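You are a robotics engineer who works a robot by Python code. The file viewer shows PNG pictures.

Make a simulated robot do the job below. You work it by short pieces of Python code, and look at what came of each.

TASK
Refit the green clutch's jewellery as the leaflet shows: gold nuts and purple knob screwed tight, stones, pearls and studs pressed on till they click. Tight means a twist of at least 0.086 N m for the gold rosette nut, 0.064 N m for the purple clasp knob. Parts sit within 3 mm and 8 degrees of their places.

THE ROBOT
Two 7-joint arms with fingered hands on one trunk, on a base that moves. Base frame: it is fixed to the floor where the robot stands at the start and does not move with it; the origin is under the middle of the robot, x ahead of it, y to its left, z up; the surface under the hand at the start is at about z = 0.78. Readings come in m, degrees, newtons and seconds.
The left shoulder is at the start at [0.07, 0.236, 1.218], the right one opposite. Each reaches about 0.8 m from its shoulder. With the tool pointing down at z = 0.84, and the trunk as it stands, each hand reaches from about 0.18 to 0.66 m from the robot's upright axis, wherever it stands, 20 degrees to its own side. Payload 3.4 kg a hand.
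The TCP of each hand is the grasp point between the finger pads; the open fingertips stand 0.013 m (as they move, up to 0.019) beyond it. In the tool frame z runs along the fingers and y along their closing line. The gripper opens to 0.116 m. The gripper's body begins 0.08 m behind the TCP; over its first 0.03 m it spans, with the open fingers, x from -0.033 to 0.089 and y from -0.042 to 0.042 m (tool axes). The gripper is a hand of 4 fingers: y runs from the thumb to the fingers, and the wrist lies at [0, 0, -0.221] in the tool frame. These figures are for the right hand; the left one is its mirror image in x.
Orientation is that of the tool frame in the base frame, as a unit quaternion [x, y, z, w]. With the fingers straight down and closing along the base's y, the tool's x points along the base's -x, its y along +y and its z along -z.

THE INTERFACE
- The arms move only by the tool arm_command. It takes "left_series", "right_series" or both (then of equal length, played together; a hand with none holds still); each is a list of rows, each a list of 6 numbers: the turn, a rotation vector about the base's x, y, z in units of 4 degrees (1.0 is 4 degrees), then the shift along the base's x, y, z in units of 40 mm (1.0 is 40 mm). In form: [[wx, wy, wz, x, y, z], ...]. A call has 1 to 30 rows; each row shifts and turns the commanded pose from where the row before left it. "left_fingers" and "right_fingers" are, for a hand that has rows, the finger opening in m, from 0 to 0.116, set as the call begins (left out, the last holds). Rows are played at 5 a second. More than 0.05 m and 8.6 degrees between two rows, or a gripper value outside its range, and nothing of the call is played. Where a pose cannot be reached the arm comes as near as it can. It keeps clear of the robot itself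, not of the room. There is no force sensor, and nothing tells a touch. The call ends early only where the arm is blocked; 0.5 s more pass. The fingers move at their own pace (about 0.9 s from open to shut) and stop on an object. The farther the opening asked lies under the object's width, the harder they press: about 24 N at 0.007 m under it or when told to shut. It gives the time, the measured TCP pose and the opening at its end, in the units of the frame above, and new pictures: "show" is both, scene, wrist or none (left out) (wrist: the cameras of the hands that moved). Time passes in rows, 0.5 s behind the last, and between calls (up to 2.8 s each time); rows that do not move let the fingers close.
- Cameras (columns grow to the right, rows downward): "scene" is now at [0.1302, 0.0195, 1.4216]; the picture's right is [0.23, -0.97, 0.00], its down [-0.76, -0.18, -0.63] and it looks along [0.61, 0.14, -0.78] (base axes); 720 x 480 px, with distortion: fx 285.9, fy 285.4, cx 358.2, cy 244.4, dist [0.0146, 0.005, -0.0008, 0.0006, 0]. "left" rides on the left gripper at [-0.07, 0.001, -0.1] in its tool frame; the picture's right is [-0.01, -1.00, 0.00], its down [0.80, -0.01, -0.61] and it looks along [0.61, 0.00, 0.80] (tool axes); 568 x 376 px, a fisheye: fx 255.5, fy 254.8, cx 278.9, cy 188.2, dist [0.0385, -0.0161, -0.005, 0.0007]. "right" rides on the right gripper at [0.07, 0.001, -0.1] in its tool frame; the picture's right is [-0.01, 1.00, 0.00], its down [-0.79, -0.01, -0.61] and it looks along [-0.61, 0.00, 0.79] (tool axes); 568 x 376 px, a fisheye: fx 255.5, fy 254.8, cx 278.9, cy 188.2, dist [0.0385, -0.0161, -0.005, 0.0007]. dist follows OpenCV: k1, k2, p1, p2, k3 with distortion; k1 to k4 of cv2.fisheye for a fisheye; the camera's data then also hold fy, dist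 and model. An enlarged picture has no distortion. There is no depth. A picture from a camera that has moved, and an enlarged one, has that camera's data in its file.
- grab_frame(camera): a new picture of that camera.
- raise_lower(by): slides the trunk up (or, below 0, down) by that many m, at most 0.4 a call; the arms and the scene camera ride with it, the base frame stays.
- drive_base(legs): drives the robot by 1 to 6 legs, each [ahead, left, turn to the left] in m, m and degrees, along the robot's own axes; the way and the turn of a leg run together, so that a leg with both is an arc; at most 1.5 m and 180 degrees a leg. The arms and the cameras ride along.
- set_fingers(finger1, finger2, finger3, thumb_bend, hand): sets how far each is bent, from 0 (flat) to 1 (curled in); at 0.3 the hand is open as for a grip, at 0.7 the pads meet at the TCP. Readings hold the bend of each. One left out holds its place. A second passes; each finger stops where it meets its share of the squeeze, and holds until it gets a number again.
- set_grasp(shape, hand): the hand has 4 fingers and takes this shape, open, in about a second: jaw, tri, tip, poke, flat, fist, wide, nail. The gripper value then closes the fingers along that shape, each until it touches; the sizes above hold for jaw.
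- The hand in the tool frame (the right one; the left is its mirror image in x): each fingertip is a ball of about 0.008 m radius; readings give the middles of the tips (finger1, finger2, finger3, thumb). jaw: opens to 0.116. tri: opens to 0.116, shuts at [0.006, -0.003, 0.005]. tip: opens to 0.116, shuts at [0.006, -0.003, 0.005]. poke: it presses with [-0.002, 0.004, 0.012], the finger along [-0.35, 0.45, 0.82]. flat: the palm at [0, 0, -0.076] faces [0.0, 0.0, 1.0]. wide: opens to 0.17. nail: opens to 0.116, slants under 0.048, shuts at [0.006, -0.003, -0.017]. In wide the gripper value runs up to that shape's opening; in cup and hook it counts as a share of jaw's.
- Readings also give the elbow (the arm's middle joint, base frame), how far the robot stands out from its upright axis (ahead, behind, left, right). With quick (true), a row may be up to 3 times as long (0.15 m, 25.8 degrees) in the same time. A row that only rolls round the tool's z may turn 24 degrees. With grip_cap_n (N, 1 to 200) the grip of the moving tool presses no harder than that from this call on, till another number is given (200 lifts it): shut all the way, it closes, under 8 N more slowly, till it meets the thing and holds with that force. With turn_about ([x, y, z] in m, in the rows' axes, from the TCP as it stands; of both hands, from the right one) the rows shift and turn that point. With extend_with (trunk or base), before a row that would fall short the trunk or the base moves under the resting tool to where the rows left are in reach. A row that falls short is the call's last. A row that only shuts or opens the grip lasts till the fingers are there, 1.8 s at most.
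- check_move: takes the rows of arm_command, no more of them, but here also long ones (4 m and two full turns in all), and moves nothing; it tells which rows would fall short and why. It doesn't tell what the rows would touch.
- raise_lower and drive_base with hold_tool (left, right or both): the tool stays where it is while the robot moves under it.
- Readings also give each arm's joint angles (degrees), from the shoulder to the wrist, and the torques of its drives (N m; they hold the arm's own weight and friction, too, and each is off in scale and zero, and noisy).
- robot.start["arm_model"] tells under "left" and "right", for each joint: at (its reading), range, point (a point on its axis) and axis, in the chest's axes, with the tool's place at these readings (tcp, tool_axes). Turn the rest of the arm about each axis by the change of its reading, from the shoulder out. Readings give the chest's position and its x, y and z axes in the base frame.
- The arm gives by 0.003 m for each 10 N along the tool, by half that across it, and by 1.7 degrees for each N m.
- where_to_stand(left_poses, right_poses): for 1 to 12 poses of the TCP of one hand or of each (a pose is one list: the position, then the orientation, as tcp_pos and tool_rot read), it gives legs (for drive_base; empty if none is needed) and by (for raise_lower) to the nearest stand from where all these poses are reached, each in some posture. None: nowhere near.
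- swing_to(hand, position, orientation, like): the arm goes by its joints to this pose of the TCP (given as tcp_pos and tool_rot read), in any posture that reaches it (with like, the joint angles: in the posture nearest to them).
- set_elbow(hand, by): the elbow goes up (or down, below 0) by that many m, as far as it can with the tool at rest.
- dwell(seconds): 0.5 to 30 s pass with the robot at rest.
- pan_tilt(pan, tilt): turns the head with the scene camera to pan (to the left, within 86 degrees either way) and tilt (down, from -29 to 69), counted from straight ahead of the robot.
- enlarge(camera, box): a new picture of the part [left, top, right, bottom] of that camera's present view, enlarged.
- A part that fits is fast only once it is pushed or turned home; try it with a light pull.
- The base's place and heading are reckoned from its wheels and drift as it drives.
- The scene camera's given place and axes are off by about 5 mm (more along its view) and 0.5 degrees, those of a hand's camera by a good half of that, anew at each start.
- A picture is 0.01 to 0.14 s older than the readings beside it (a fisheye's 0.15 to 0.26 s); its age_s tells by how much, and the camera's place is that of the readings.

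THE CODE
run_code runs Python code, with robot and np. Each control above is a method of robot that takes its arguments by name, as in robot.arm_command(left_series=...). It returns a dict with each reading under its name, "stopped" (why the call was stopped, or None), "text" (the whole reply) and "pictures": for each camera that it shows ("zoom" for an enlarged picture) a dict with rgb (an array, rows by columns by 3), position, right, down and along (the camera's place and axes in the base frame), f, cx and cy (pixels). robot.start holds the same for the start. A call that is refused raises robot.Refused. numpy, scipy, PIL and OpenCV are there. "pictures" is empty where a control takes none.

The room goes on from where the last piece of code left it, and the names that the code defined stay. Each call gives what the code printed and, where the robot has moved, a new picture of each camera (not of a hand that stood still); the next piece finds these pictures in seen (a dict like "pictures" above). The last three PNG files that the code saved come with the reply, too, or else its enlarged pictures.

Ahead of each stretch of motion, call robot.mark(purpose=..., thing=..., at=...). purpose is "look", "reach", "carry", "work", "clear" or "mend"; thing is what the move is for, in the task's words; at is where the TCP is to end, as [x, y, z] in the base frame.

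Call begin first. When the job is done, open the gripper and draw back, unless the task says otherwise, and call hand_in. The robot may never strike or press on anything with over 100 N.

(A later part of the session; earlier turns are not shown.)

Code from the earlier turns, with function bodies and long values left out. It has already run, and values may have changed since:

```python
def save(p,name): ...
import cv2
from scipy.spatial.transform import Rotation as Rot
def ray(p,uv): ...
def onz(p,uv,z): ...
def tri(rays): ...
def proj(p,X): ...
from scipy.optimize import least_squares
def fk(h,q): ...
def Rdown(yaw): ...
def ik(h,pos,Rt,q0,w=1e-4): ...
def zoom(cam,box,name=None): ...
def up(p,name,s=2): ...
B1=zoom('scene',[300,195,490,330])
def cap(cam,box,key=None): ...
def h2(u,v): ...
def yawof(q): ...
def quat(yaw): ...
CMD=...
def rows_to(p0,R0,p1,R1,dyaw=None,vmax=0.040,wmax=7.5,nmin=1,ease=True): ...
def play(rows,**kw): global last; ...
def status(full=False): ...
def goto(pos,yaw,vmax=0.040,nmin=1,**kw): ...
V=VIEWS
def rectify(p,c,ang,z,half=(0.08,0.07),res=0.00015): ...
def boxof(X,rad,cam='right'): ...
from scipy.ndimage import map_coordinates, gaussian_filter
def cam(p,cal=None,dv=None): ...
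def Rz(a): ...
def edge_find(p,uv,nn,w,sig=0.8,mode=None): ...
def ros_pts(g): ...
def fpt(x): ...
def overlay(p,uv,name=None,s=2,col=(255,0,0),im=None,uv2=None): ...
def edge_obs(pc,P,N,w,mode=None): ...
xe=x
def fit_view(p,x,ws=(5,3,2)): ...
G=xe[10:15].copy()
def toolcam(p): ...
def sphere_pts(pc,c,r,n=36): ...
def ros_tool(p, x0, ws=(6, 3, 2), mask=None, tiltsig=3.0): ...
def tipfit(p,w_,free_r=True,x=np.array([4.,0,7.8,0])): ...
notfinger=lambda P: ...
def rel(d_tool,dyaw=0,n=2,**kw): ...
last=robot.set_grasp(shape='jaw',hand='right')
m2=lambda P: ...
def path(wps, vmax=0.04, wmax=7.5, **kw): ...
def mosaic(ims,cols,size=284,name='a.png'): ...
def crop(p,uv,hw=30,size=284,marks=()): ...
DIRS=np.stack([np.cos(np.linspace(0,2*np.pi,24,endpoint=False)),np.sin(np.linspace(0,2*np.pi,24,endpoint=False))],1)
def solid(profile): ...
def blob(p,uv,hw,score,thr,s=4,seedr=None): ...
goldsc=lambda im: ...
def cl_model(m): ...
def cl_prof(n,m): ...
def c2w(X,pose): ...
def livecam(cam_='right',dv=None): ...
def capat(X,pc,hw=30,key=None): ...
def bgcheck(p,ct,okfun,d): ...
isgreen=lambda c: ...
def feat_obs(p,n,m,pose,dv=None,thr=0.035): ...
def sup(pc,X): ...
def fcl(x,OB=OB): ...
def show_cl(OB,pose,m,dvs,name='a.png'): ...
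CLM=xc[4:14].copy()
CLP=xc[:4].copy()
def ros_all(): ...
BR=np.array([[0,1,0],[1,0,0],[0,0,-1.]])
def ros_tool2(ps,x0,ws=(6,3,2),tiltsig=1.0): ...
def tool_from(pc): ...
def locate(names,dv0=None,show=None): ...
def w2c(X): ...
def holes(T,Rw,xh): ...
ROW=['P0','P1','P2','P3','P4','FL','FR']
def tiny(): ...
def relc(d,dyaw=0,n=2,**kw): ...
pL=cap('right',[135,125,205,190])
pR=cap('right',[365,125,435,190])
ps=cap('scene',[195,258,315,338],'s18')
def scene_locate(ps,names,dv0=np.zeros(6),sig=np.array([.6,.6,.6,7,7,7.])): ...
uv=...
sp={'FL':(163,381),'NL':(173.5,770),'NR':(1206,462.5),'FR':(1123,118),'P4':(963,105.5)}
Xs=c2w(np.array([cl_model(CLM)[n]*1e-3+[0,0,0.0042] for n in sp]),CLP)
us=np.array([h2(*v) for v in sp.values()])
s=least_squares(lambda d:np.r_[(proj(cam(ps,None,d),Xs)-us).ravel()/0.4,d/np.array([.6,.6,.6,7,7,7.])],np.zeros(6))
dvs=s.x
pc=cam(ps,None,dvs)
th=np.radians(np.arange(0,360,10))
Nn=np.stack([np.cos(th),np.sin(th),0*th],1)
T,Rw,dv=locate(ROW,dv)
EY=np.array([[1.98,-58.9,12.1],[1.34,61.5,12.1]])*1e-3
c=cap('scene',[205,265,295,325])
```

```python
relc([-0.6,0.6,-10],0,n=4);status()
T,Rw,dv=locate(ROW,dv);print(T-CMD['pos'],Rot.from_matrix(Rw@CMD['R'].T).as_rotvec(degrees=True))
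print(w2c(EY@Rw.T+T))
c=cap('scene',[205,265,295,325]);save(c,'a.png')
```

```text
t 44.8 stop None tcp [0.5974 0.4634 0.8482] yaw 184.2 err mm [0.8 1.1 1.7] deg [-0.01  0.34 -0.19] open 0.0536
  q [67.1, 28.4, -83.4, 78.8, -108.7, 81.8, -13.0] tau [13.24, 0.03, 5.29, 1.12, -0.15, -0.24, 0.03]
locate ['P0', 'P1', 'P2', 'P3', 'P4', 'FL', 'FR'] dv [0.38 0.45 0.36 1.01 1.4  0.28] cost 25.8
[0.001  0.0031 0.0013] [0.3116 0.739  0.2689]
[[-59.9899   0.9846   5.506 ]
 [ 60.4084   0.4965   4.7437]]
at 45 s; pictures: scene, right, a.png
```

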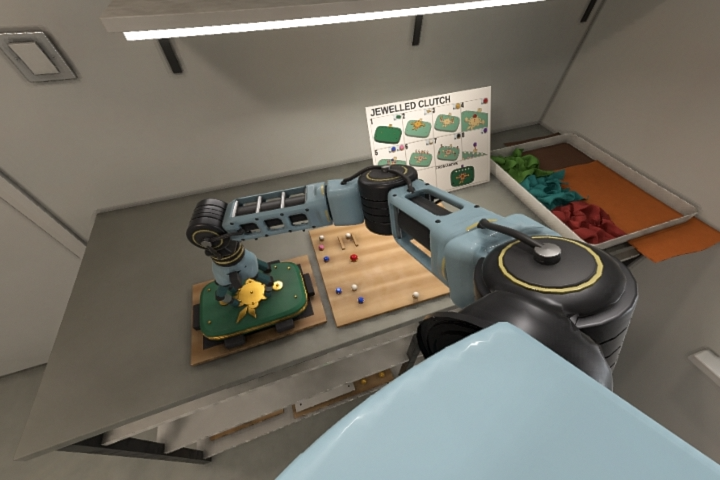

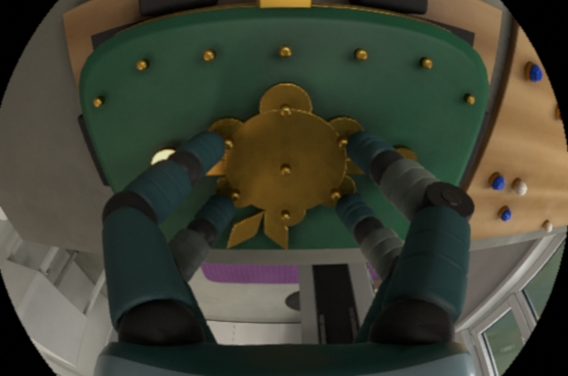

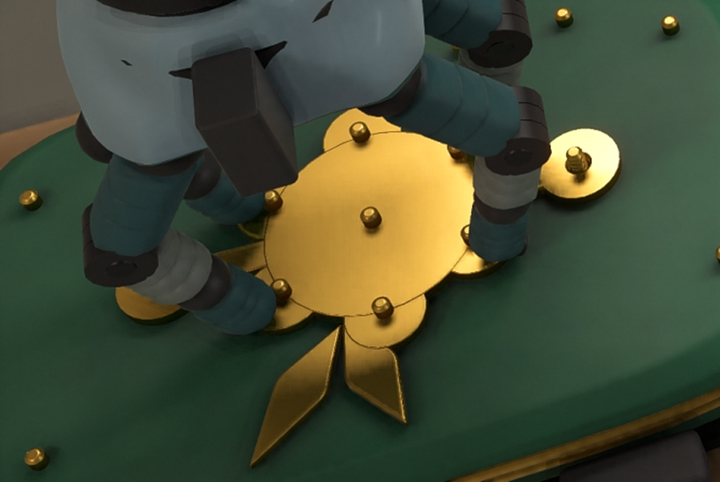

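```python
robot.mark(purpose='work',thing='gold rosette',at=list(CMD['pos']-[0,0,0.001]))
relc([0,0,-1.2],0,n=1);status()
robot.mark(purpose='clear',thing='gold rosette',at=[0.595,0.455,0.895])
play([[0]*6,[0,0,0,0,0,0.1],[0,0,0,0,0,0.3],[0,0,0,-0.02,-0.1,0.45],[0,0,0,-0.02,-0.15,0.35]],right_fingers=0.064);status(True)
T,Rw,dv=locate(ROW,dv)
p=cap('right',[150,50,420,230],'r20');p['dv']=dv
pc=cam(p);P,N=ros_all();uv=proj(pc,c2w(P+[0,0,0.0043],CLP));_=overlay(p,uv,'a.png')
c=cap('scene',[205,265,295,325]);save(c,'b.png')
```

```text
t 45.1 stop None tcp [0.5975 0.4635 0.8481] yaw 184.2 err mm [0.9 1.2 2.8] deg [-0.12  0.22 -0.19] open 0.0536
  q [67.1, 28.3, -83.4, 78.7, -108.8, 81.8, -13.0] tau [12.27, 0.07, 4.68, 1.33, -0.16, -0.4, -0.04]
t 47.2 stop None tcp [0.5947 0.4523 0.8945] yaw 184.2 err mm [-0.3 -0.   1.2] deg [ 0.11  0.   -0.3 ] open 0.0644
  q [70.4, 32.3, -81.2, 85.7, -106.2, 86.7, -10.8] tau [14.42, 1.0, 6.22, 1.72, 0.04, -0.01, -0.07]
  tips [[0.0191, 0.0404, 0.0039], [-0.0187, 0.0398, 0.0055], [-0.0194, -0.0397, 0.0042], [0.019, -0.0405, 0.0033]] bend [0.48, 0.48, 0.48, 0.48] chest [0.0895, 0.3098, 1.2193] base [0.0883, 0.3087, 30.4]
locate ['P0', 'P1', 'P2', 'P3', 'P4', 'FL', 'FR'] dv [ 0.51  0.19  0.27  1.23  3.36 -3.59] cost 18.1
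at 47 s; pictures: scene, right, a.png, b.png
```

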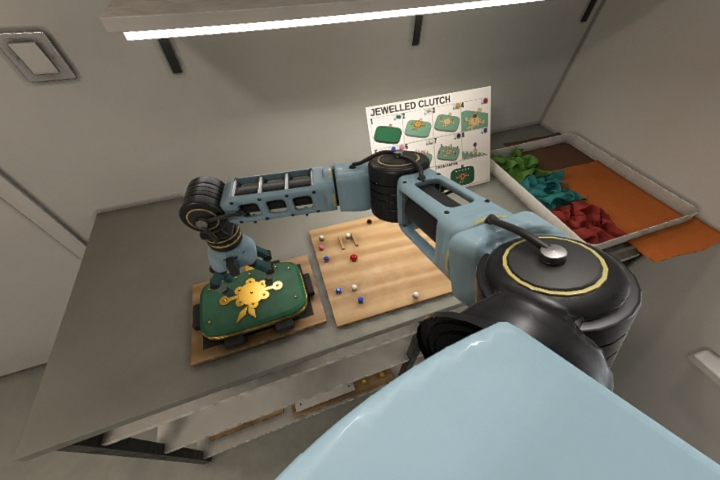

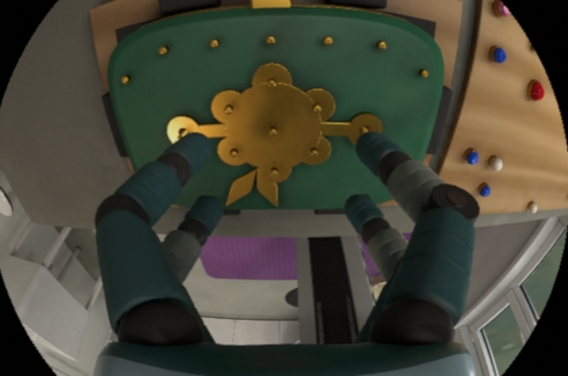

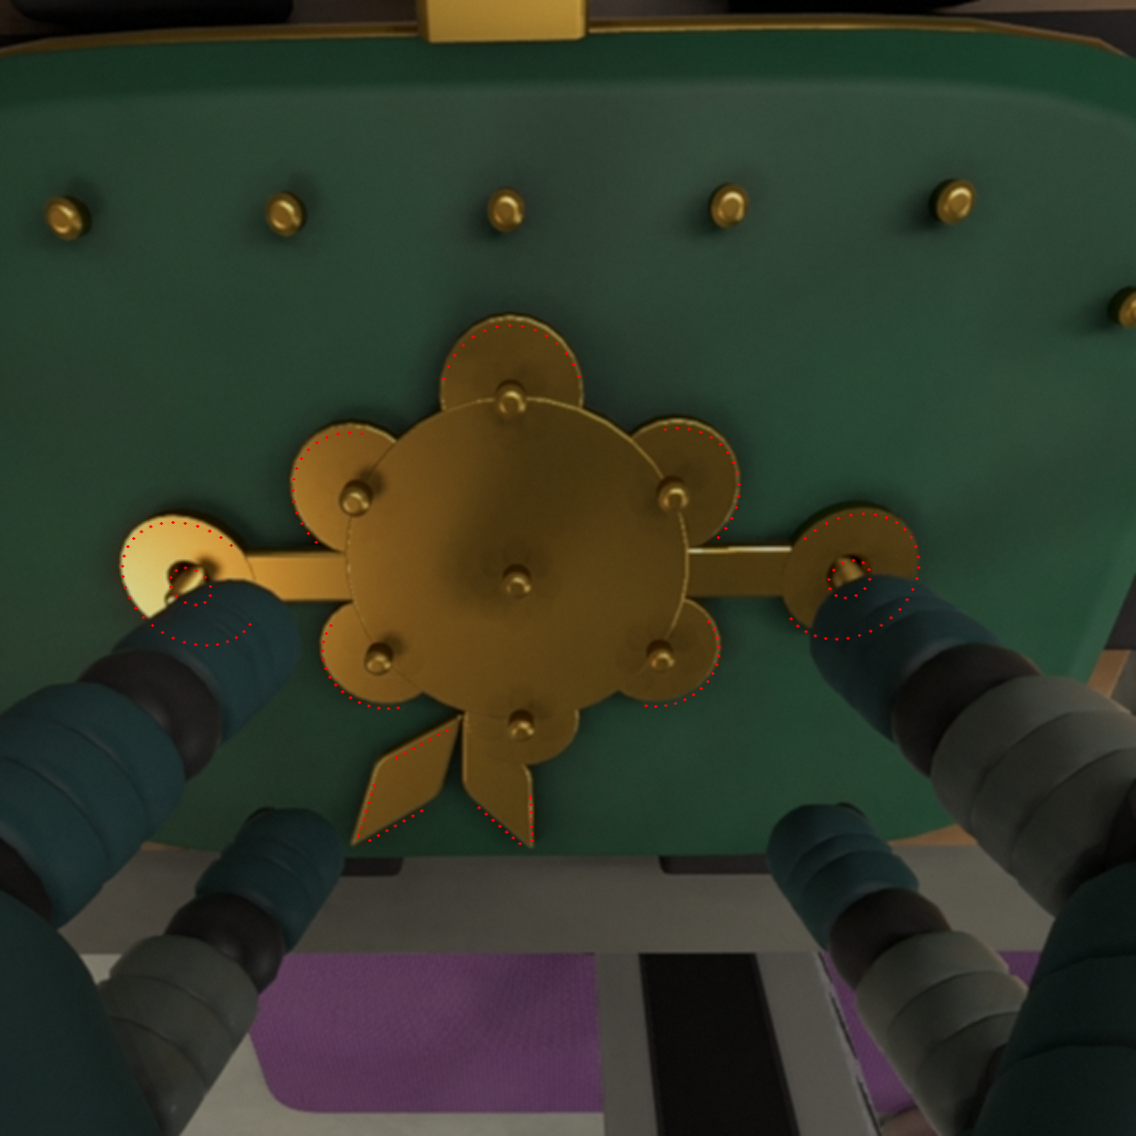

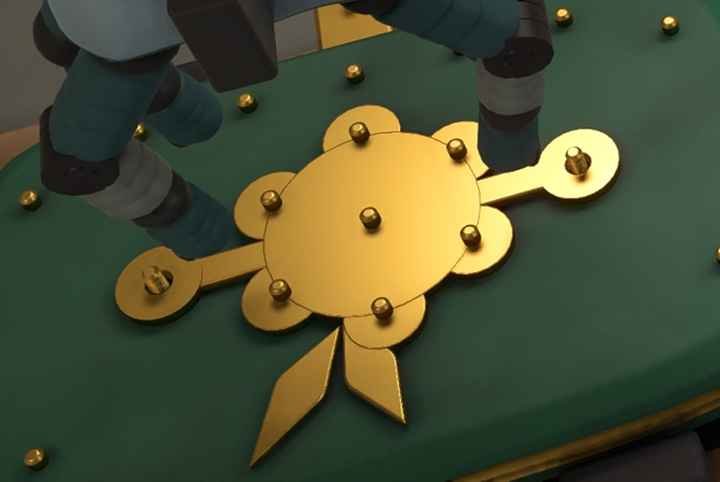

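```python
PP=np.array([0.019,0,0.0045])
def Rt(yaw,tilt): return Rdown(yaw)@Rot.from_euler('y',-tilt,degrees=True).as_matrix()
CMD['tilt']=0.0
def pinch(): return CMD['pos']+CMD['R']@PP
def rows_of(states):
    p0,R0=CMD['pos'],CMD['R'];rows=[]
    for s_ in states:
        R1=Rt(s_[3],s_[4]);p1=s_[:3]-R1@PP
        rows.append(np.r_[Rot.from_matrix(R1@R0.T).as_rotvec(degrees=True)/4,(p1-p0)/0.04]);p0,R0=p1,R1
    return np.array(rows)
from scipy.interpolate import PchipInterpolator
def plan(wps,vmax=0.044,wmax=8.4,nmin=1,ease=0.5):
    Pn=np.array([np.r_[pinch(),CMD['yaw'],CMD['tilt']]]+[np.r_[w[0],w[1],w[2]] for w in wps])
    d=np.maximum(np.linalg.norm(np.diff(Pn[:,:3],axis=0),axis=1)/vmax,np.linalg.norm(np.diff(Pn[:,3:],axis=0),axis=1)/wmax);T=np.r_[0,np.cumsum(np.maximum(d,0.3))]
    f=PchipInterpolator(T/T[-1],Pn);n=max(nmin,int(T[-1]),1)
    while True:
        t=np.linspace(0,1,n+1)[1:];st=f((1-ease)*t+ease*(3*t**2-2*t**3));rows=rows_of(st)
        if np.linalg.norm(rows[:,3:],axis=1).max()*0.04<=min(0.0495,vmax*1.12) and np.linalg.norm(rows[:,:3],axis=1).max()*4<=min(8.55,wmax*1.05):return st,rows
        n+=1
def move(wps,vmax=0.044,wmax=8.4,nmin=1,ease=0.5,**kw):
    st,rows=plan(wps,vmax,wmax,nmin,ease);k=int(np.ceil(len(rows)/30));ch=np.array_split(np.arange(len(rows)),k)
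    for c in ch:
        play(rows[c],**kw);kw.pop('right_fingers',None);CMD['yaw'],CMD['tilt']=st[c[-1],3],st[c[-1],4]
        if last['stopped']:print('STOPPED',last['stopped']);break
    return last
def chest():
    return np.array(last['chest position']),np.array(last['chest axes']).T
def iksim(states,q0=None):
    cp,cR=chest();q=np.array(last['right_joint angles']) if q0 is None else q0;out=[]
    for s_ in states:
        R1=Rt(s_[3],s_[4]);q,e=ik('right',cR.T@(np.array(s_[:3])-R1@PP-cp),cR.T@R1,q);out.append(np.r_[q,e*100])
    return np.array(out)
# part positions from the hand camera's first view and the scene camera
ZB=0.7890
pcB=cam(B1,None,dvs)
PX={'pearl1':(193,305,12),'pearl2':(383,290,12),'pearl3':(697,170,12),'pearl4':(425,658,12),'pearl5':(866,710,12),'pink1':(191,370,11),'pink2':(794,150,11),'pink3':(904,195,11),
'blue1':(227,452,11),'blue2':(314,678,11),'blue3':(473,744,11),'red':(424,442,12),'black1':(535,185,9),'black2':(845,92,9),'black3':(1108,264,9),'black4':(1177,563,9),'nut1':(1285,466,12),'nut2':(1051,149,12),'knob':(1081,339,19),'rosc':(811,438,8)}
PARTS={k:onz(pcB,h2(u,v),ZB+h*1e-3) for k,(u,v,h) in PX.items()}
for k in PARTS:print(k,PARTS[k])
print(onz(cam(V['r0a']),h2(331,292),ZB+0.012),onz(cam(V['r0a']),h2(441,920),ZB+0.012),onz(cam(V['r0a']),h2(578,605),ZB+0.019))
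SRw=c2w([G[0]*1e-3,0,0.014],CLP)[0];SLw=c2w([-G[0]*1e-3,0,0.014],CLP)[0]
for nm,X in (('SR',SRw),('SL',SLw)):
    print(nm);print(np.round(iksim([np.r_[X,y,12] for y in (184,230,280,330,345)])));print(np.round(iksim([np.r_[X,y,12] for y in (184,140,90,45,15,0)])))
for nm in ('nut1','nut2'):
    print(nm);print(np.round(iksim([np.r_[PARTS[nm],y,12] for y in (120,160,200,240)],np.array([55,100,-85,95,-92,60,0.]))))
tiny()
```

```text
pearl1 [0.7546 0.2731 0.801 ]
pearl2 [0.7425 0.1967 0.801 ]
pearl3 [0.7741 0.0501 0.801 ]
pearl4 [0.5703 0.2233 0.801 ]
pearl5 [0.5103 0.0802 0.801 ]
pink1 [0.7221 0.2799 0.8   ]
pink2 [0.7756 0.005  0.8   ]
pink3 [ 0.7382 -0.0306  0.8   ]
blue1 [0.6787 0.2738 0.8   ]
blue2 [0.5731 0.263  0.8   ]
blue3 [0.5335 0.2157 0.8   ]
red [0.663  0.1998 0.801 ]
black1 [0.7863 0.119  0.798 ]
black2 [ 0.8059 -0.0312  0.798 ]
black3 [ 0.6811 -0.0979  0.798 ]
black4 [ 0.5392 -0.0552  0.798 ]
nut1 [ 0.567  -0.1141  0.801 ]
nut2 [ 0.7464 -0.1025  0.801 ]
knob [ 0.6399 -0.063   0.808 ]
rosc [0.629  0.0538 0.797 ]
[ 0.5653 -0.1152  0.801 ] [ 0.7428 -0.1052  0.801 ] [ 0.6381 -0.0654  0.808 ]
SR
[[  65.   37.  -80.   81.  -98.   86.  -21.    0.]
 [  69.   34.  -85.   80. -101.   90.  -63.    0.]
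 [  73.   34.  -92.   84. -107.   88. -107.    0.]
 [  76.   38.  -98.   92. -113.   80. -150.    0.]
 [  77.   39. -100.   94. -114.   76. -164.    0.]]
[[  65.   37.  -80.   81.  -98.   86.  -21.    0.]
 [  61.   41.  -76.   87. -100.   78.   23.    0.]
 [  56.   44.  -71.   94. -112.   74.   77.    0.]
 [  52.   42.  -67.   97. -125.   79.  126.    0.]
 [  50.   39.  -65.   96. -131.   86.  156.    0.]
 [  49.   37.  -63.   95. -134.   90.  170.    0.]]
SL
[[  68.   10.  -79.   51. -100.   87.  -24.    0.]
 [  71.    6.  -85.   46. -102.   91.  -69.    0.]
 [  74.    7.  -92.   52. -106.   88. -112.    0.]
 [  76.   12.  -97.   63. -109.   80. -154.    0.]
 [  77.   13.  -98.   66. -110.   77. -167.    0.]]
[[  68.   10.  -79.   51. -100.   87.  -24.    0.]
 [  65.   16.  -75.   61. -104.   80.   22.    0.]
 [  60.   19.  -71.   70. -116.   76.   77.    0.]
 [  57.   17.  -68.   73. -130.   81.  125.    0.]
 [  56.   14.  -66.   71. -137.   87.  155.    0.]
 [  56.   12.  -64.   69. -139.   90.  168.    0.]]
nut1
[[  61.  107. -109.   86.  -61.   51.  -37.    0.]
 [  61.  105. -107.   86.  -70.   57.  -69.    0.]
 [  60.  105. -105.   89.  -82.   58.  -98.    0.]
 [  58.  106. -104.   95.  -93.   54. -128.    0.]]
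nut2
[[  53.   60.  -70.   11.  -73.   77.  -55.    5.]
 [  55.   58.  -73.   11.  -80.   78.  -91.    7.]
 [  56.   57.  -77.   11.  -85.   77. -127.    4.]
 [  54.   65.  -79.   30.  -89.   71. -155.    0.]]
at 47 s; pictures: t.png
```

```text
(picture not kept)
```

```python
N1=np.array([0.5655,-0.1150,ZB])
robot.mark(purpose='reach',thing='gold nut',at=list(N1+[0,0,0.012]))
move([([0.595,0.30,0.905],195,4),([0.572,-0.07,0.875],226,11),(N1+[0,0,0.040],230,12)],right_fingers=0.038);status(True)
pc=livecam();p=capat(N1+[0,0,0.007],pc,hw=45,key='n1a');save(p,'a.png')
```

```text
t 51.8 stop None tcp [ 0.5552 -0.1285  0.8392] yaw 230.0 err mm [1.  0.  1.8] deg [-0.05  0.14 -0.02] open 0.038
  q [57.1, 110.1, -99.2, 96.9, -90.1, 59.1, -121.7] tau [0.76, 7.53, 4.88, -0.66, -0.11, 0.16, -0.04]
  tips [[0.0188, 0.0269, 0.0033], [-0.0194, 0.0267, 0.0043], [-0.0193, -0.0274, 0.0051], [0.019, -0.0269, 0.0054]] bend [0.57, 0.57, 0.57, 0.57] chest [0.0887, 0.3088, 1.219] base [0.0883, 0.3087, 30.4]
at 52 s; pictures: scene, right, a.png
```

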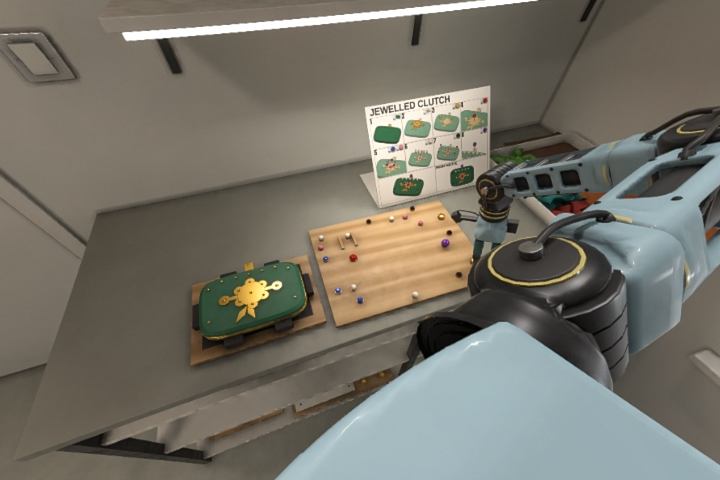

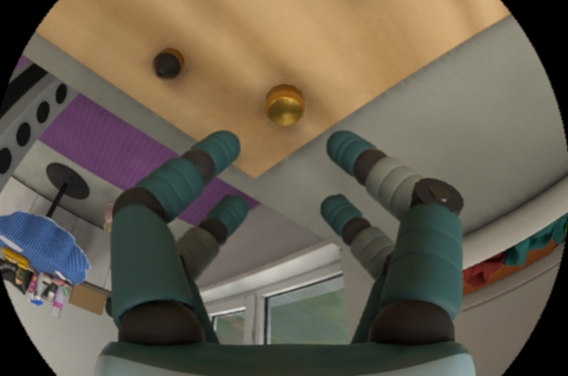

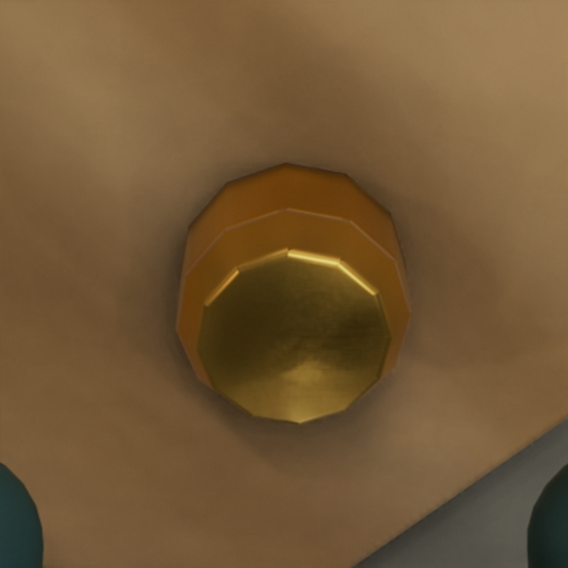

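```python
def poly_pts(x,idx):
    # x: X,Y(mm),phase, R,h1,R2,h2 ; idx: (ring,k)
    out=[]
    for ring,k in idx:
        r,h=[(x[3],0),(x[3],x[4]),(x[5],x[6])][ring];a=np.radians(x[2]+30*k)
        out.append([x[0]+r*np.cos(a),x[1]+r*np.sin(a),ZB*1000+h])
    return np.array(out)*1e-3
ob={(0,0):(286,163),(0,-1):(346,174),(0,-2):(391,213),(0,1):(226,183),(0,2):(188,228),(1,0):(288,209),(1,-1):(349,220),(1,-2):(394,258),(1,-3):(410,315),(1,1):(226,228),(1,2):(186,273),(1,3):(177,329),(2,0):(289,250),(2,-1):(340,260),(2,-2):(378,294),(2,-3):(392,340),(2,-5):(346,413),(2,6):(299,423),(2,5):(250,415),(2,3):(197,347),(2,2):(205,305),(2,1):(239,268)}
pc=cam(V['n1a']);s=least_squares(lambda x:(proj(pc,poly_pts(x,ob))-np.array(list(ob.values()))).ravel(),[565,-115,50,10.5,9,8.5,13],loss='soft_l1');xn=s.x;print(xn,np.abs(s.fun).max())
Tt,Rr=tool_from(pc);print('pinch by camera',Tt+Rr@PP,'cmd',pinch(),'read',np.array(last['right_tcp_pos'])+CMD['R']@PP);tiny()
```

```text
[ 565.5861 -116.3324   53.0592   11.1314    8.4593    9.0766   12.1544] 3.843230133551799
pinch by camera [ 0.5658 -0.1141  0.8304] cmd [ 0.5655 -0.115   0.829 ] read [ 0.5665 -0.115   0.8308]
at 52 s; pictures: t.png
```

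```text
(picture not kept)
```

```python
def est_pinch(pc=None):
    pc=pc or livecam();Tt,Rr=tool_from(pc);a=Tt+Rr@PP;b=np.array(last['right_tcp_pos'])+Rot.from_quat(last['right_tool_rot']).as_matrix()@PP
    print('pinch cam-cmd',np.round((a-pinch())*1000,1),'read-cmd',np.round((b-pinch())*1000,1));return a,b
move([(np.array([0.5653,-0.1172,ZB+0.016]),246,12),(np.array([0.5653,-0.1172,ZB+0.0105]),248,12)],vmax=0.012,right_fingers=0.034);status(True)
pc=livecam();est_pinch(pc);p=capat(N1+[0,0,0.007],pc,hw=50,key='n1b');save(p,'a.png')
```

```text
t 52.8 stop None tcp [ 0.5596 -0.1325  0.809 ] yaw 248.0 err mm [0.9 1.1 1.1] deg [-0.18  0.33 -0.17] open 0.033
  q [54.5, 106.7, -102.1, 95.5, -94.3, 51.4, -134.6] tau [1.6, 7.31, 3.82, -0.79, -0.11, -0.03, -0.06]
  tips [[0.0192, 0.0235, 0.0044], [-0.0193, 0.0253, 0.0047], [-0.0191, -0.025, 0.0041], [0.0196, -0.0255, 0.0057]] bend [0.59, 0.58, 0.58, 0.59] chest [0.0889, 0.3088, 1.219] base [0.0883, 0.3087, 30.4]
pinch cam-cmd [0.  2.3 0.9] read-cmd [0.9 1.  1.1]
at 53 s; pictures: scene, right, a.png
```

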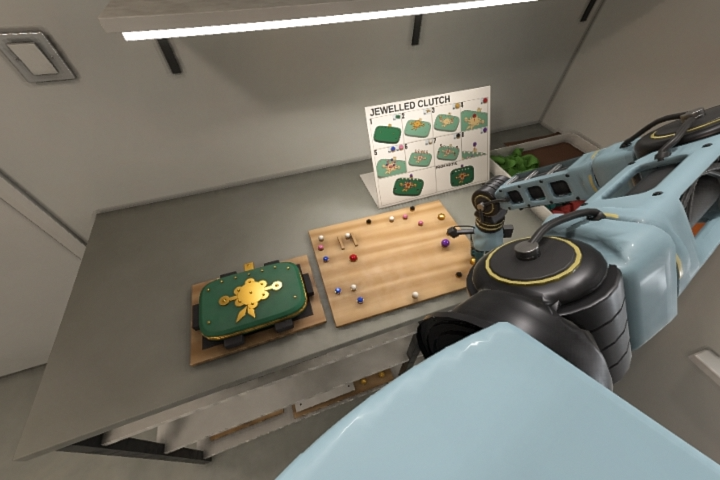

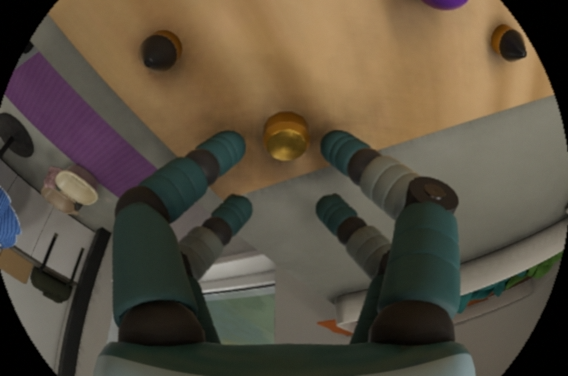

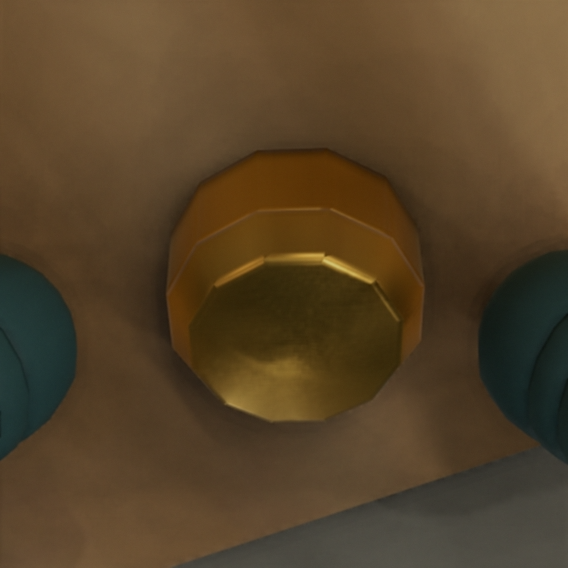

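```python
pb4=capat(PARTS['black4'],pc,hw=30,key='b4');pb3=capat(PARTS['black3'],pc,hw=28,key='b3');pk=cap('right',[405,0,480,30],'kn')
def cr(k,nm,hw=40):
    p=V[k];uv=proj(cam(p),PARTS[nm]-[0,0,0.004])[0];return crop(p,uv,hw*p['f']/900,284)
mosaic([pb4['rgb'],pb3['rgb'],cr('r3b','pearl4',70),cr('r3b','blue3',70),cr('r1c','red',60),cr('r1c','pearl2',50),cr('r1c','pink1',50),cr('r1b','knob',90)],4)
```

```text
at 53 s; pictures: a.png
```

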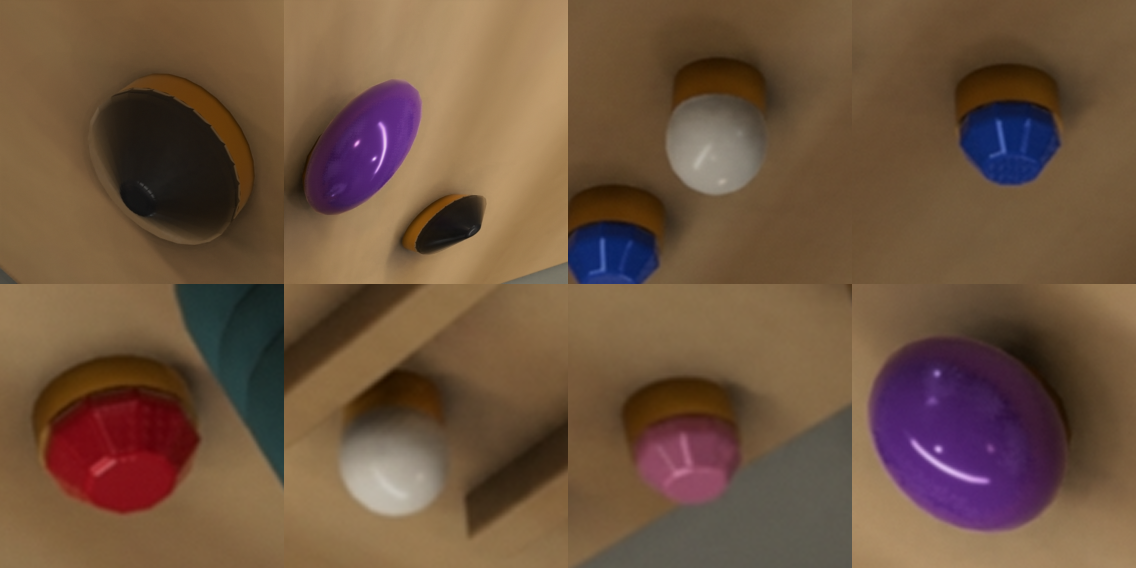

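```python
import re,time
def kind(n):
    k=re.sub(r'\d','',n);return 'stone' if k in('pink','blue') else k
SH={'stone':np.array([7.8,6,7.4,7.2,3.8,12.5]),'red':np.array([10.5,6,10.2,7.2,5.2,13.5]),'black':np.array([7.8,6,7.5,6.2,1.0,15.]),'pearl':np.array([6.3,6,6.8,11.]),'knob':np.array([7.5,6,11.,17.]),'nut':np.array([11.0,8.46,8.97,12.15])}
def prof(k,s):
    if k in('pearl','knob'): return [(s[0],0),(s[0],s[1])]+[(s[2]*np.cos(a),s[3]+s[2]*np.sin(a)) for a in np.radians(np.arange(-50,91,10))]
    if k=='nut': return [(s[0],0),(s[0],s[1]),(s[2],s[3])]
    return [(s[0],0),(s[0],s[1]),(s[2],s[3]),(s[4],s[5])]
D36=np.stack([np.cos(np.radians(np.arange(0,360,10))),np.sin(np.radians(np.arange(0,360,10)))],1)
def hull_samples(uv,n=48):
    h=cv2.convexHull(uv.astype(np.float32))[:,0].astype(float);h=np.r_[h,h[:1]];d=np.r_[0,np.cumsum(np.linalg.norm(np.diff(h,axis=0),axis=1))]
    t=np.linspace(0,d[-1],n,endpoint=False);g=lambda t:np.stack([np.interp(t%d[-1],d,h[:,0]),np.interp(t%d[-1],d,h[:,1])],1)
    q=g(t);tt=g(t+d[-1]/150)-g(t-d[-1]/150);nn=np.stack([tt[:,1],-tt[:,0]],1);nn/=np.linalg.norm(nn,axis=1)[:,None]
    nn*=np.sign(((q-q.mean(0))*nn).sum(1))[:,None];return q,nn
def colat(p,q):
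    if '_sm' not in p: p['_sm']=gaussian_filter(p['rgb'].astype(float),(0.8,0.8,0))
    return np.stack([map_coordinates(p['_sm'][...,c],[q[:,1],q[:,0]],order=1,mode='nearest') for c in range(3)],-1)
iswood=lambda c:(c[:,0]>c[:,1]*1.12)&(c[:,1]>c[:,2]*1.12)&(c[:,2]>c[:,0]*0.3)&(c[:,0]>45)
def sil_obs(p,pc,X,wmm,bg=iswood):
    uv=proj(pc,X);k=np.sqrt(cv2.contourArea(cv2.convexHull(uv.astype(np.float32)))/np.pi)/8.5
    if '_sm' not in p: p['_sm']=gaussian_filter(p['rgb'].astype(float),(0.8,0.8,0))
    q,nn=hull_samples(uv);e,g=edge_find(p,q,nn,max(1.5,wmm*k),mode='log')
    H_,W_=p['rgb'].shape[:2];ins=(q[:,0]>4)&(q[:,0]<W_-5)&(q[:,1]>4)&(q[:,1]<H_-5)
    w=ins*(g>2.5)*bg(colat(p,e+nn*max(2.5,0.6*k)))
    return dict(e=e,nn=nn,w=w*1.0,k=k,h=(e*nn).sum(1))
def sil_res(pc,X,o): return ((proj(pc,X)@o['nn'].T).max(0)-o['h'])*o['w']/(0.07*o['k']+0.25)
POS={k:PARTS[k][:2]*1000 for k in PARTS if k!='rosc'}
for k in POS: POS[k]=POS[k]+np.array([-2,-2])*np.clip((0.2-PARTS[k][1])/0.3,0,1)
POS['nut1']=xn[:2].copy()
def partX(n,pos,sh): return solid(prof(kind(n),sh))+np.r_[pos*1e-3,ZB]
BV={'p0':['r0a','r0b'],'p1':['r1b','r1c'],'p2':['r2b'],'p3':['r3b'],'p13':['r13c'],'n1a':['n1a'],'n1b':['n1b','b4','b3'],'sc':['B1']}
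DV={'p0':xe[15:21],'p1':xe[21:27],'p2':xe[27:33],'p3':xe[33:39],'p13':np.zeros(6),'n1a':np.zeros(6),'n1b':np.zeros(6),'sc':dvs.copy()}
DV0={k:v.copy() for k,v in DV.items()}
ims=[]
for g_,ks in BV.items():
    for k in ks:
        pc=cam(V[k],None,DV[g_]);im=V[k]['rgb'].copy()
        for n in POS:
            X=partX(n,POS[n],SH[kind(n)])
            if ((X.mean(0)-pc['position'])@pc['along'])>0.03:
                uv=proj(pc,X)
                if np.abs(uv).max()<3000: cv2.polylines(im,[cv2.convexHull((uv*16).astype(np.int32))],True,(255,0,0),1,cv2.LINE_AA,4)
        ims.append(im)
mosaic(ims[:10],4,380)
```

```text
at 53 s; pictures: a.png
```

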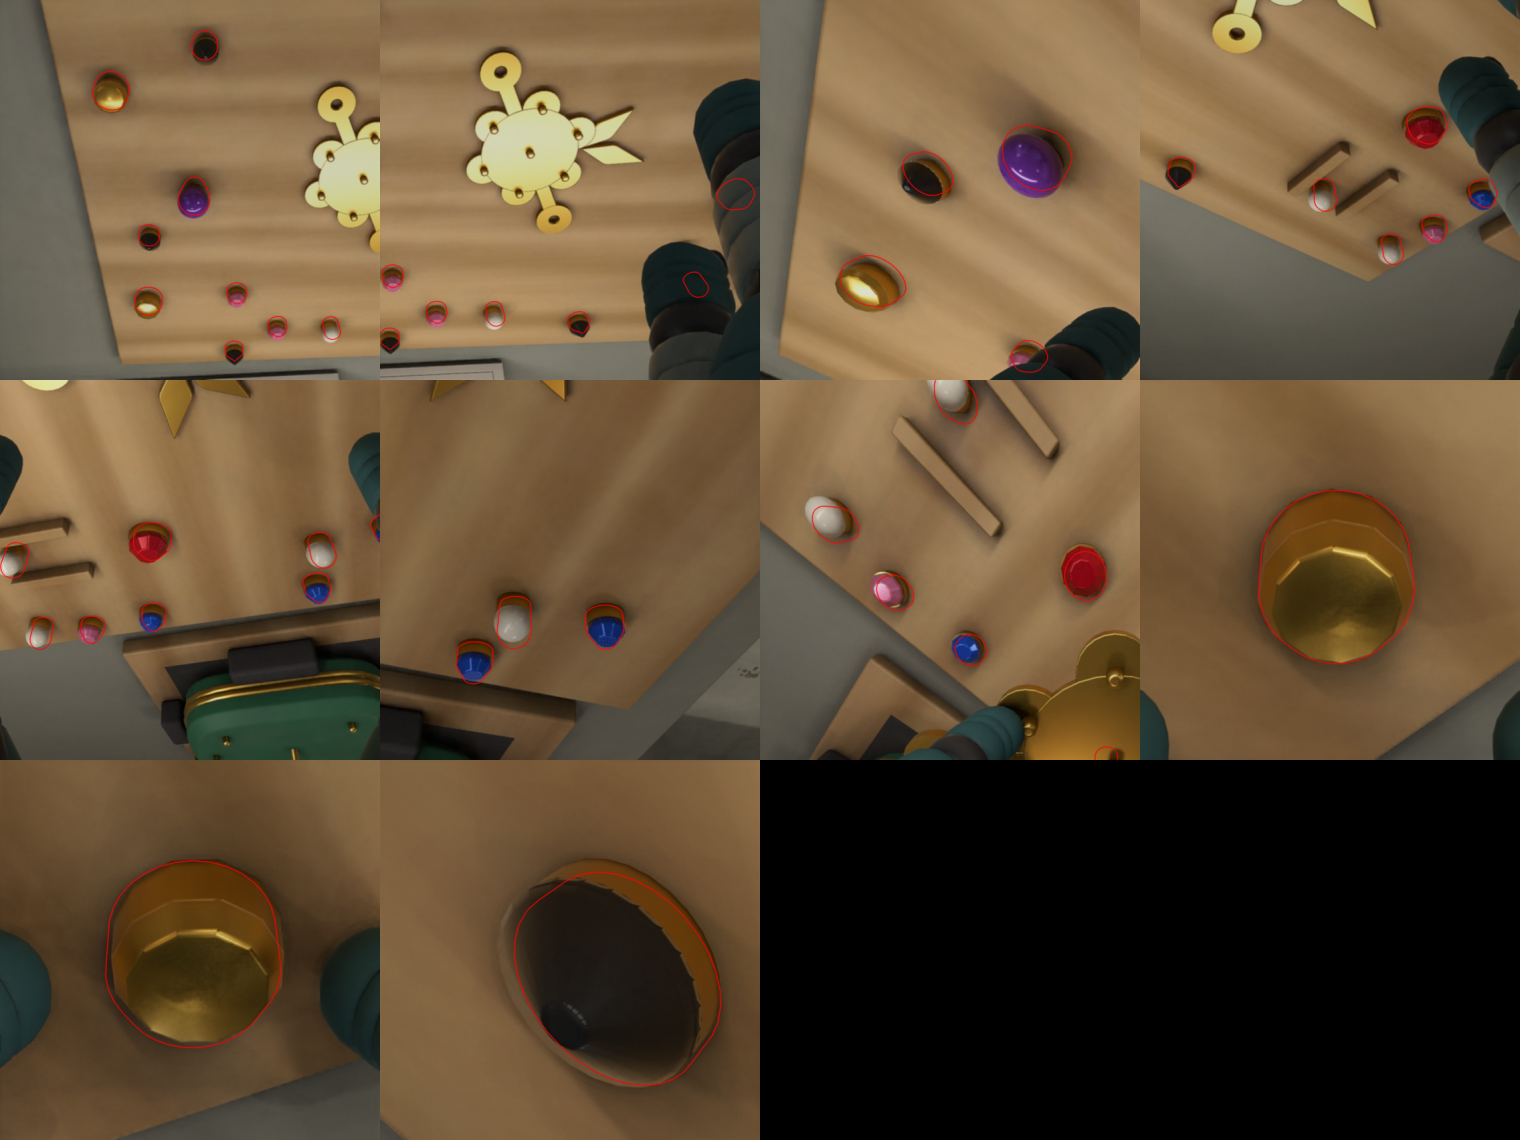

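```python
from scipy.sparse import lil_matrix
def coarse_shift(p,uv,rmm):
    k=np.sqrt(cv2.contourArea(cv2.convexHull(uv.astype(np.float32)))/np.pi)/8.5;q,nn=hull_samples(uv,40);r=rmm*k;d=max(1.2,0.6*k)
    best=np.zeros(2)
    for rr,n in ((r,13),(r/5,9)):
        g=np.linspace(-rr,rr,n);Sx=(np.stack(np.meshgrid(g,g),-1).reshape(-1,2)+best)
        a=np.log(colat(p,(Sx[:,None]+q+nn*d).reshape(-1,2))+12);b=np.log(colat(p,(Sx[:,None]+q-nn*d).reshape(-1,2))+12)
        wood=iswood(np.exp(a)-12).reshape(len(Sx),-1)
        sc=(np.minimum(np.linalg.norm(a-b,axis=1),0.5).reshape(len(Sx),-1)*(0.3+0.7*wood)).mean(1);best=Sx[sc.argmax()];d=max(1.0,0.3*k)
    return best,sc.max()
def sil_obs(p,pc,X,wmm,bg=iswood,coarse=0):
    uv=proj(pc,X);k=np.sqrt(cv2.contourArea(cv2.convexHull(uv.astype(np.float32)))/np.pi)/8.5
    colat(p,np.zeros((1,2)))
    if coarse: uv=uv+coarse_shift(p,uv,coarse)[0]
    q,nn=hull_samples(uv);e,g=edge_find(p,q,nn,max(1.5,wmm*k),mode='log')
    H_,W_=p['rgb'].shape[:2];ins=(q[:,0]>4)&(q[:,0]<W_-5)&(q[:,1]>4)&(q[:,1]<H_-5)
    w=ins*(g>2.5/max(1,k/4))*bg(colat(p,e+nn*max(2.5,0.6*k)))
    return dict(e=e,nn=nn,w=w*1.0,k=k,h=(e*nn).sum(1))
SH0={k:v.copy() for k,v in SH.items()};SH['black'][[0,2]]=8.3,8.2;SH['black'][5]=16;SH['knob'][3]=18
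def board_ba(passes=((4,1.2),(0,0.8),(0,0.5))):
    names=list(POS);gs=list(BV);ks=list(SH)
    for co,wmm in passes:
        O=[]
        for g_ in gs:
            for k in BV[g_]:
                p=V[k];pc=cam(p,None,DV[g_])
                for n in names:
                    if n in GONE.get(g_,()):continue
                    X=partX(n,POS[n],SH[kind(n)]);c=X.mean(0)-pc['position']
                    if c@pc['along']<0.45*np.linalg.norm(c):continue
                    u=proj(pc,X.mean(0))[0]
                    if u.min()<8 or u[0]>p['rgb'].shape[1]-8 or u[1]>p['rgb'].shape[0]-8:continue
                    o=sil_obs(p,pc,X,wmm,coarse=co)
                    if o['w'].sum()>26:o.update(g=g_,key=k,n=n);O.append(o)
        ip={n:2*i for i,n in enumerate(names)};j=2*len(names);isx={}
        for k in ks:isx[k]=j;j+=len(SH[k])
        ig={g_:j+6*i for i,g_ in enumerate(gs)};x0=np.r_[np.concatenate([POS[n] for n in names]),np.concatenate([SH[k] for k in ks]),np.concatenate([DV[g_] for g_ in gs])]
        sg=np.concatenate([np.full(2*len(names),50.)]+[np.full(len(SH[k]),0.4) for k in ks]+[np.array([.05,.05,.05,.2,.2,.2]) if g_ in('p0','p1','p2','p3') else np.array([.5,.5,.5,5,5,5.]) if g_=='sc' else np.array([.2,.2,.4,1,1,1.]) for g_ in gs])
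        xpr=np.r_[x0[:2*len(names)],np.concatenate([SH[k] for k in ks]),np.concatenate([DV0[g_] for g_ in gs])]
        def f(x):
            pcs={}
            out=[]
            for o in O:
                if o['key'] not in pcs:pcs[o['key']]=cam(V[o['key']],None,x[ig[o['g']]:ig[o['g']]+6])
                k=kind(o['n']);r=sil_res(pcs[o['key']],partX(o['n'],x[ip[o['n']]:ip[o['n']]+2],x[isx[k]:isx[k]+len(SH[k])]),o);out.append(0.5*np.sign(r)*np.sqrt(np.log1p(r*r)))
            return np.r_[np.concatenate(out),(x-xpr)/sg]
        Sp=lil_matrix((48*len(O)+len(x0),len(x0)))
        for i,o in enumerate(O):
            k=kind(o['n'])
            for a,l in ((ip[o['n']],2),(isx[k],len(SH[k])),(ig[o['g']],6)):Sp[48*i:48*i+48,a:a+l]=1
        for i in range(len(x0)):Sp[48*len(O)+i,i]=1
        s=least_squares(f,x0,jac_sparsity=Sp,x_scale='jac',max_nfev=14);x=s.x
        for n in names:POS[n]=x[ip[n]:ip[n]+2].copy()
        for k in ks:SH[k]=x[isx[k]:isx[k]+len(SH[k])].copy()
        for g_ in gs:DV[g_]=x[ig[g_]:ig[g_]+6].copy()
        print(len(O),s.cost)
    return O
GONE={}
t0=time.time();O=board_ba();print(time.time()-t0)
for k in SH:print(k,SH[k])
for k in DV:print(k,DV[k])
def show_obs(O,name='a.png',size=126,cols=12):
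    ims=[]
    for o in O:
        pc=cam(V[o['key']],None,DV[o['g']]);uv=proj(pc,partX(o['n'],POS[o['n']],SH[kind(o['n'])]));c=(uv.min(0)+uv.max(0))/2
        ims.append(crop(V[o['key']],c,(uv.max(0)-uv.min(0)).max()*.7,size,marks=hull_samples(uv,24)[0]))
    mosaic(ims,cols,size,name)
show_obs(O)
```

```text
59 313.36548219353364
59 263.70533803904766
59 229.12994569466187
4.602776527404785
stone [ 7.7263  5.5001  7.253   7.8795  4.0468 12.5868]
red [10.9118  6.0438 10.6399  7.4658  6.0021 14.2361]
black [ 7.7942  6.0419  7.7943  6.2894  1.041  16.0217]
pearl [6.7414 6.     7.2657 9.377 ]
knob [ 6.7919  6.     10.9245 15.5479]
nut [10.5882  8.7012  8.9157 11.7477]
p0 [-0.2016 -0.1151  0.3491  0.3135 -0.1363  0.1748]
p1 [-0.1797  0.0883  0.3659 -0.9508 -0.7607 -0.7242]
p2 [-0.0057 -0.0517 -0.2653 -0.3683  0.9046 -0.3808]
p3 [ 0.0268  0.0506 -0.5289  0.9034  0.0588  0.8935]
p13 [ 0.0243  0.2003  0.0299  0.1799  0.4019 -1.0738]
n1a [-0.0602 -0.0246 -0.1313  1.3299 -1.2398 -1.2927]
n1b [ 0.1099  0.2239 -0.5824  1.1672 -0.8941 -0.0584]
sc [-0.2114 -0.4019  0.3776 -3.0297 -2.2978  5.9464]
at 53 s; pictures: a.png
```

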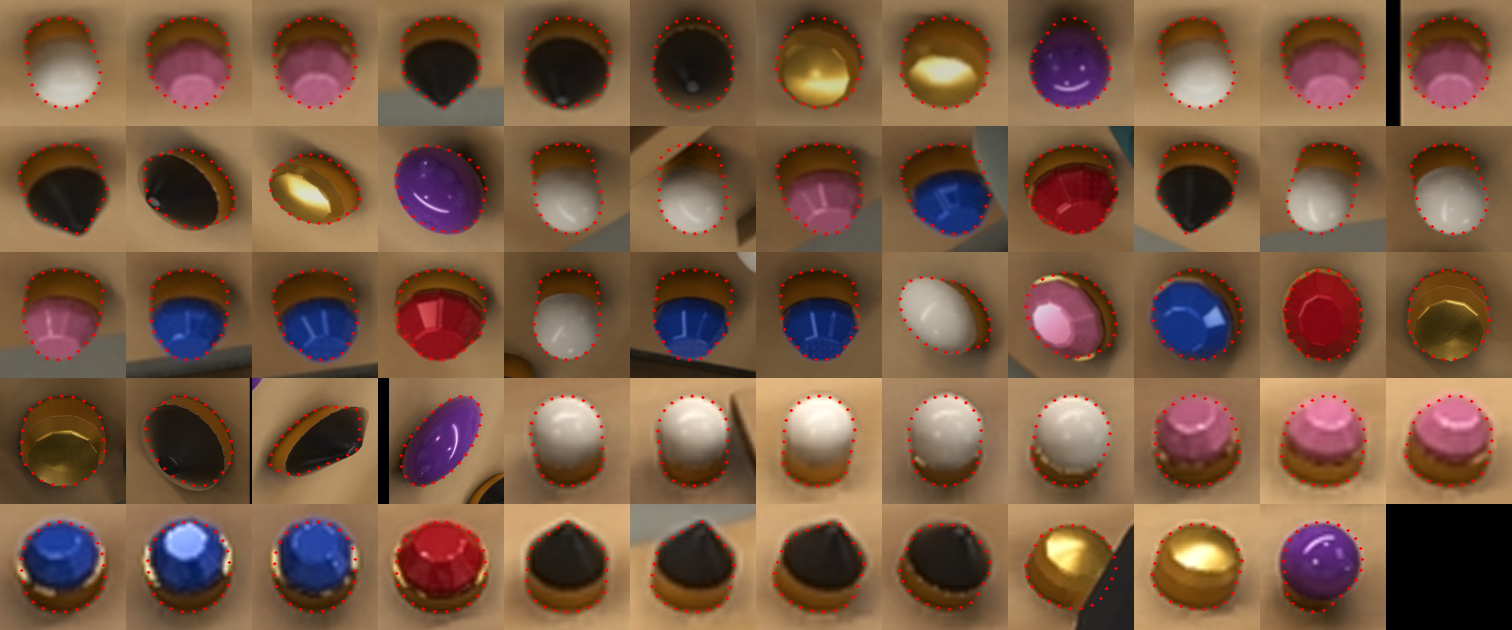

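```python
pc=cam(V['n1b'],None,DV['n1b']);Tt,Rr=tool_from(pc);pn=Tt+Rr@PP
print('height',(pn[2]-ZB)*1000,'offset',Rdown(CMD['yaw']).T@(np.r_[POS['nut1']*1e-3,pn[2]]-pn)*1000, 'world',POS['nut1']-pn[:2]*1000)
ob={(0,0):(328,148),(0,-1):(387,178),(0,1):(258,151),(0,2):(199,184),(1,0):(329,208),(1,-1):(391,238),(1,-2):(424,289),(1,1):(259,210),(1,2):(199,242),(1,3):(166,294),(2,0):(323,255),(2,-1):(374,282),(2,-2):(402,322),(2,1):(265,257),(2,2):(215,286),(2,3):(190,329),(2,5):(223,405),(2,6):(273,422),(2,7):(322,421),(2,8):(370,402)}
s=least_squares(lambda x:(proj(pc,poly_pts(x,ob))-np.array(list(ob.values()))).ravel(),xn,loss='soft_l1');print(s.x,np.abs(s.fun).max(),s.x[:2]-pn[:2]*1000);xn2=s.x;tiny()
```

```text
height 11.395209943546813 offset [-0.6501  1.2914  0.    ] world [ 0.9538 -1.0865]
[ 567.5628 -117.1616   53.2593   11.0228    8.3349    8.8945   11.9682] 3.9494061976805597 [ 0.9046 -1.3528]
at 53 s; pictures: t.png
```

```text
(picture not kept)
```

```python
SH['nut']=np.array([10.85,8.35,8.8,12.0])
def nudge(d,dyaw=0,n=2,**kw): return move([(pinch()+np.array(d,float)*1e-3,CMD['yaw']+dyaw,CMD['tilt'])],vmax=0.01,nmin=n,**kw)
nudge([0.9,-1.2,-2.1]);status()
p=capat(N1+[0,0,0.007],livecam(),hw=50,key='n1c')
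play([[0]*6]*2,right_fingers=0.0,grip_cap_n=14);status(True)
p2=capat(N1+[0,0,0.007],livecam(),hw=50,key='n1d');mosaic([p['rgb'],p2['rgb']],2,568)
```

```text
t 53.3 stop None tcp [ 0.5596 -0.1328  0.8087] yaw 248.0 err mm [0.  2.  2.9] deg [-0.15  0.06 -0.3 ] open 0.0332
  q [54.4, 106.5, -102.3, 95.1, -94.0, 51.0, -134.9] tau [1.06, 5.44, 3.03, -0.58, -0.05, -0.11, -0.05]
t 54.4 stop None tcp [ 0.5593 -0.1325  0.8094] yaw 248.0 err mm [-0.3  2.3  3.6] deg [ 0.04  0.21 -0.16] open 0.0128
  q [54.5, 106.5, -102.3, 95.0, -93.7, 51.2, -135.3] tau [1.05, 6.08, 3.22, -0.34, -0.05, -0.25, -0.09]
  tips [[0.0188, 0.0168, 0.0046], [-0.0196, 0.0134, 0.0049], [-0.0192, -0.013, 0.0047], [0.0194, -0.0175, 0.0052]] bend [0.63, 0.66, 0.67, 0.65] chest [0.0881, 0.3099, 1.2189] base [0.0883, 0.3087, 30.4]
at 54 s; pictures: scene, right, a.png
```

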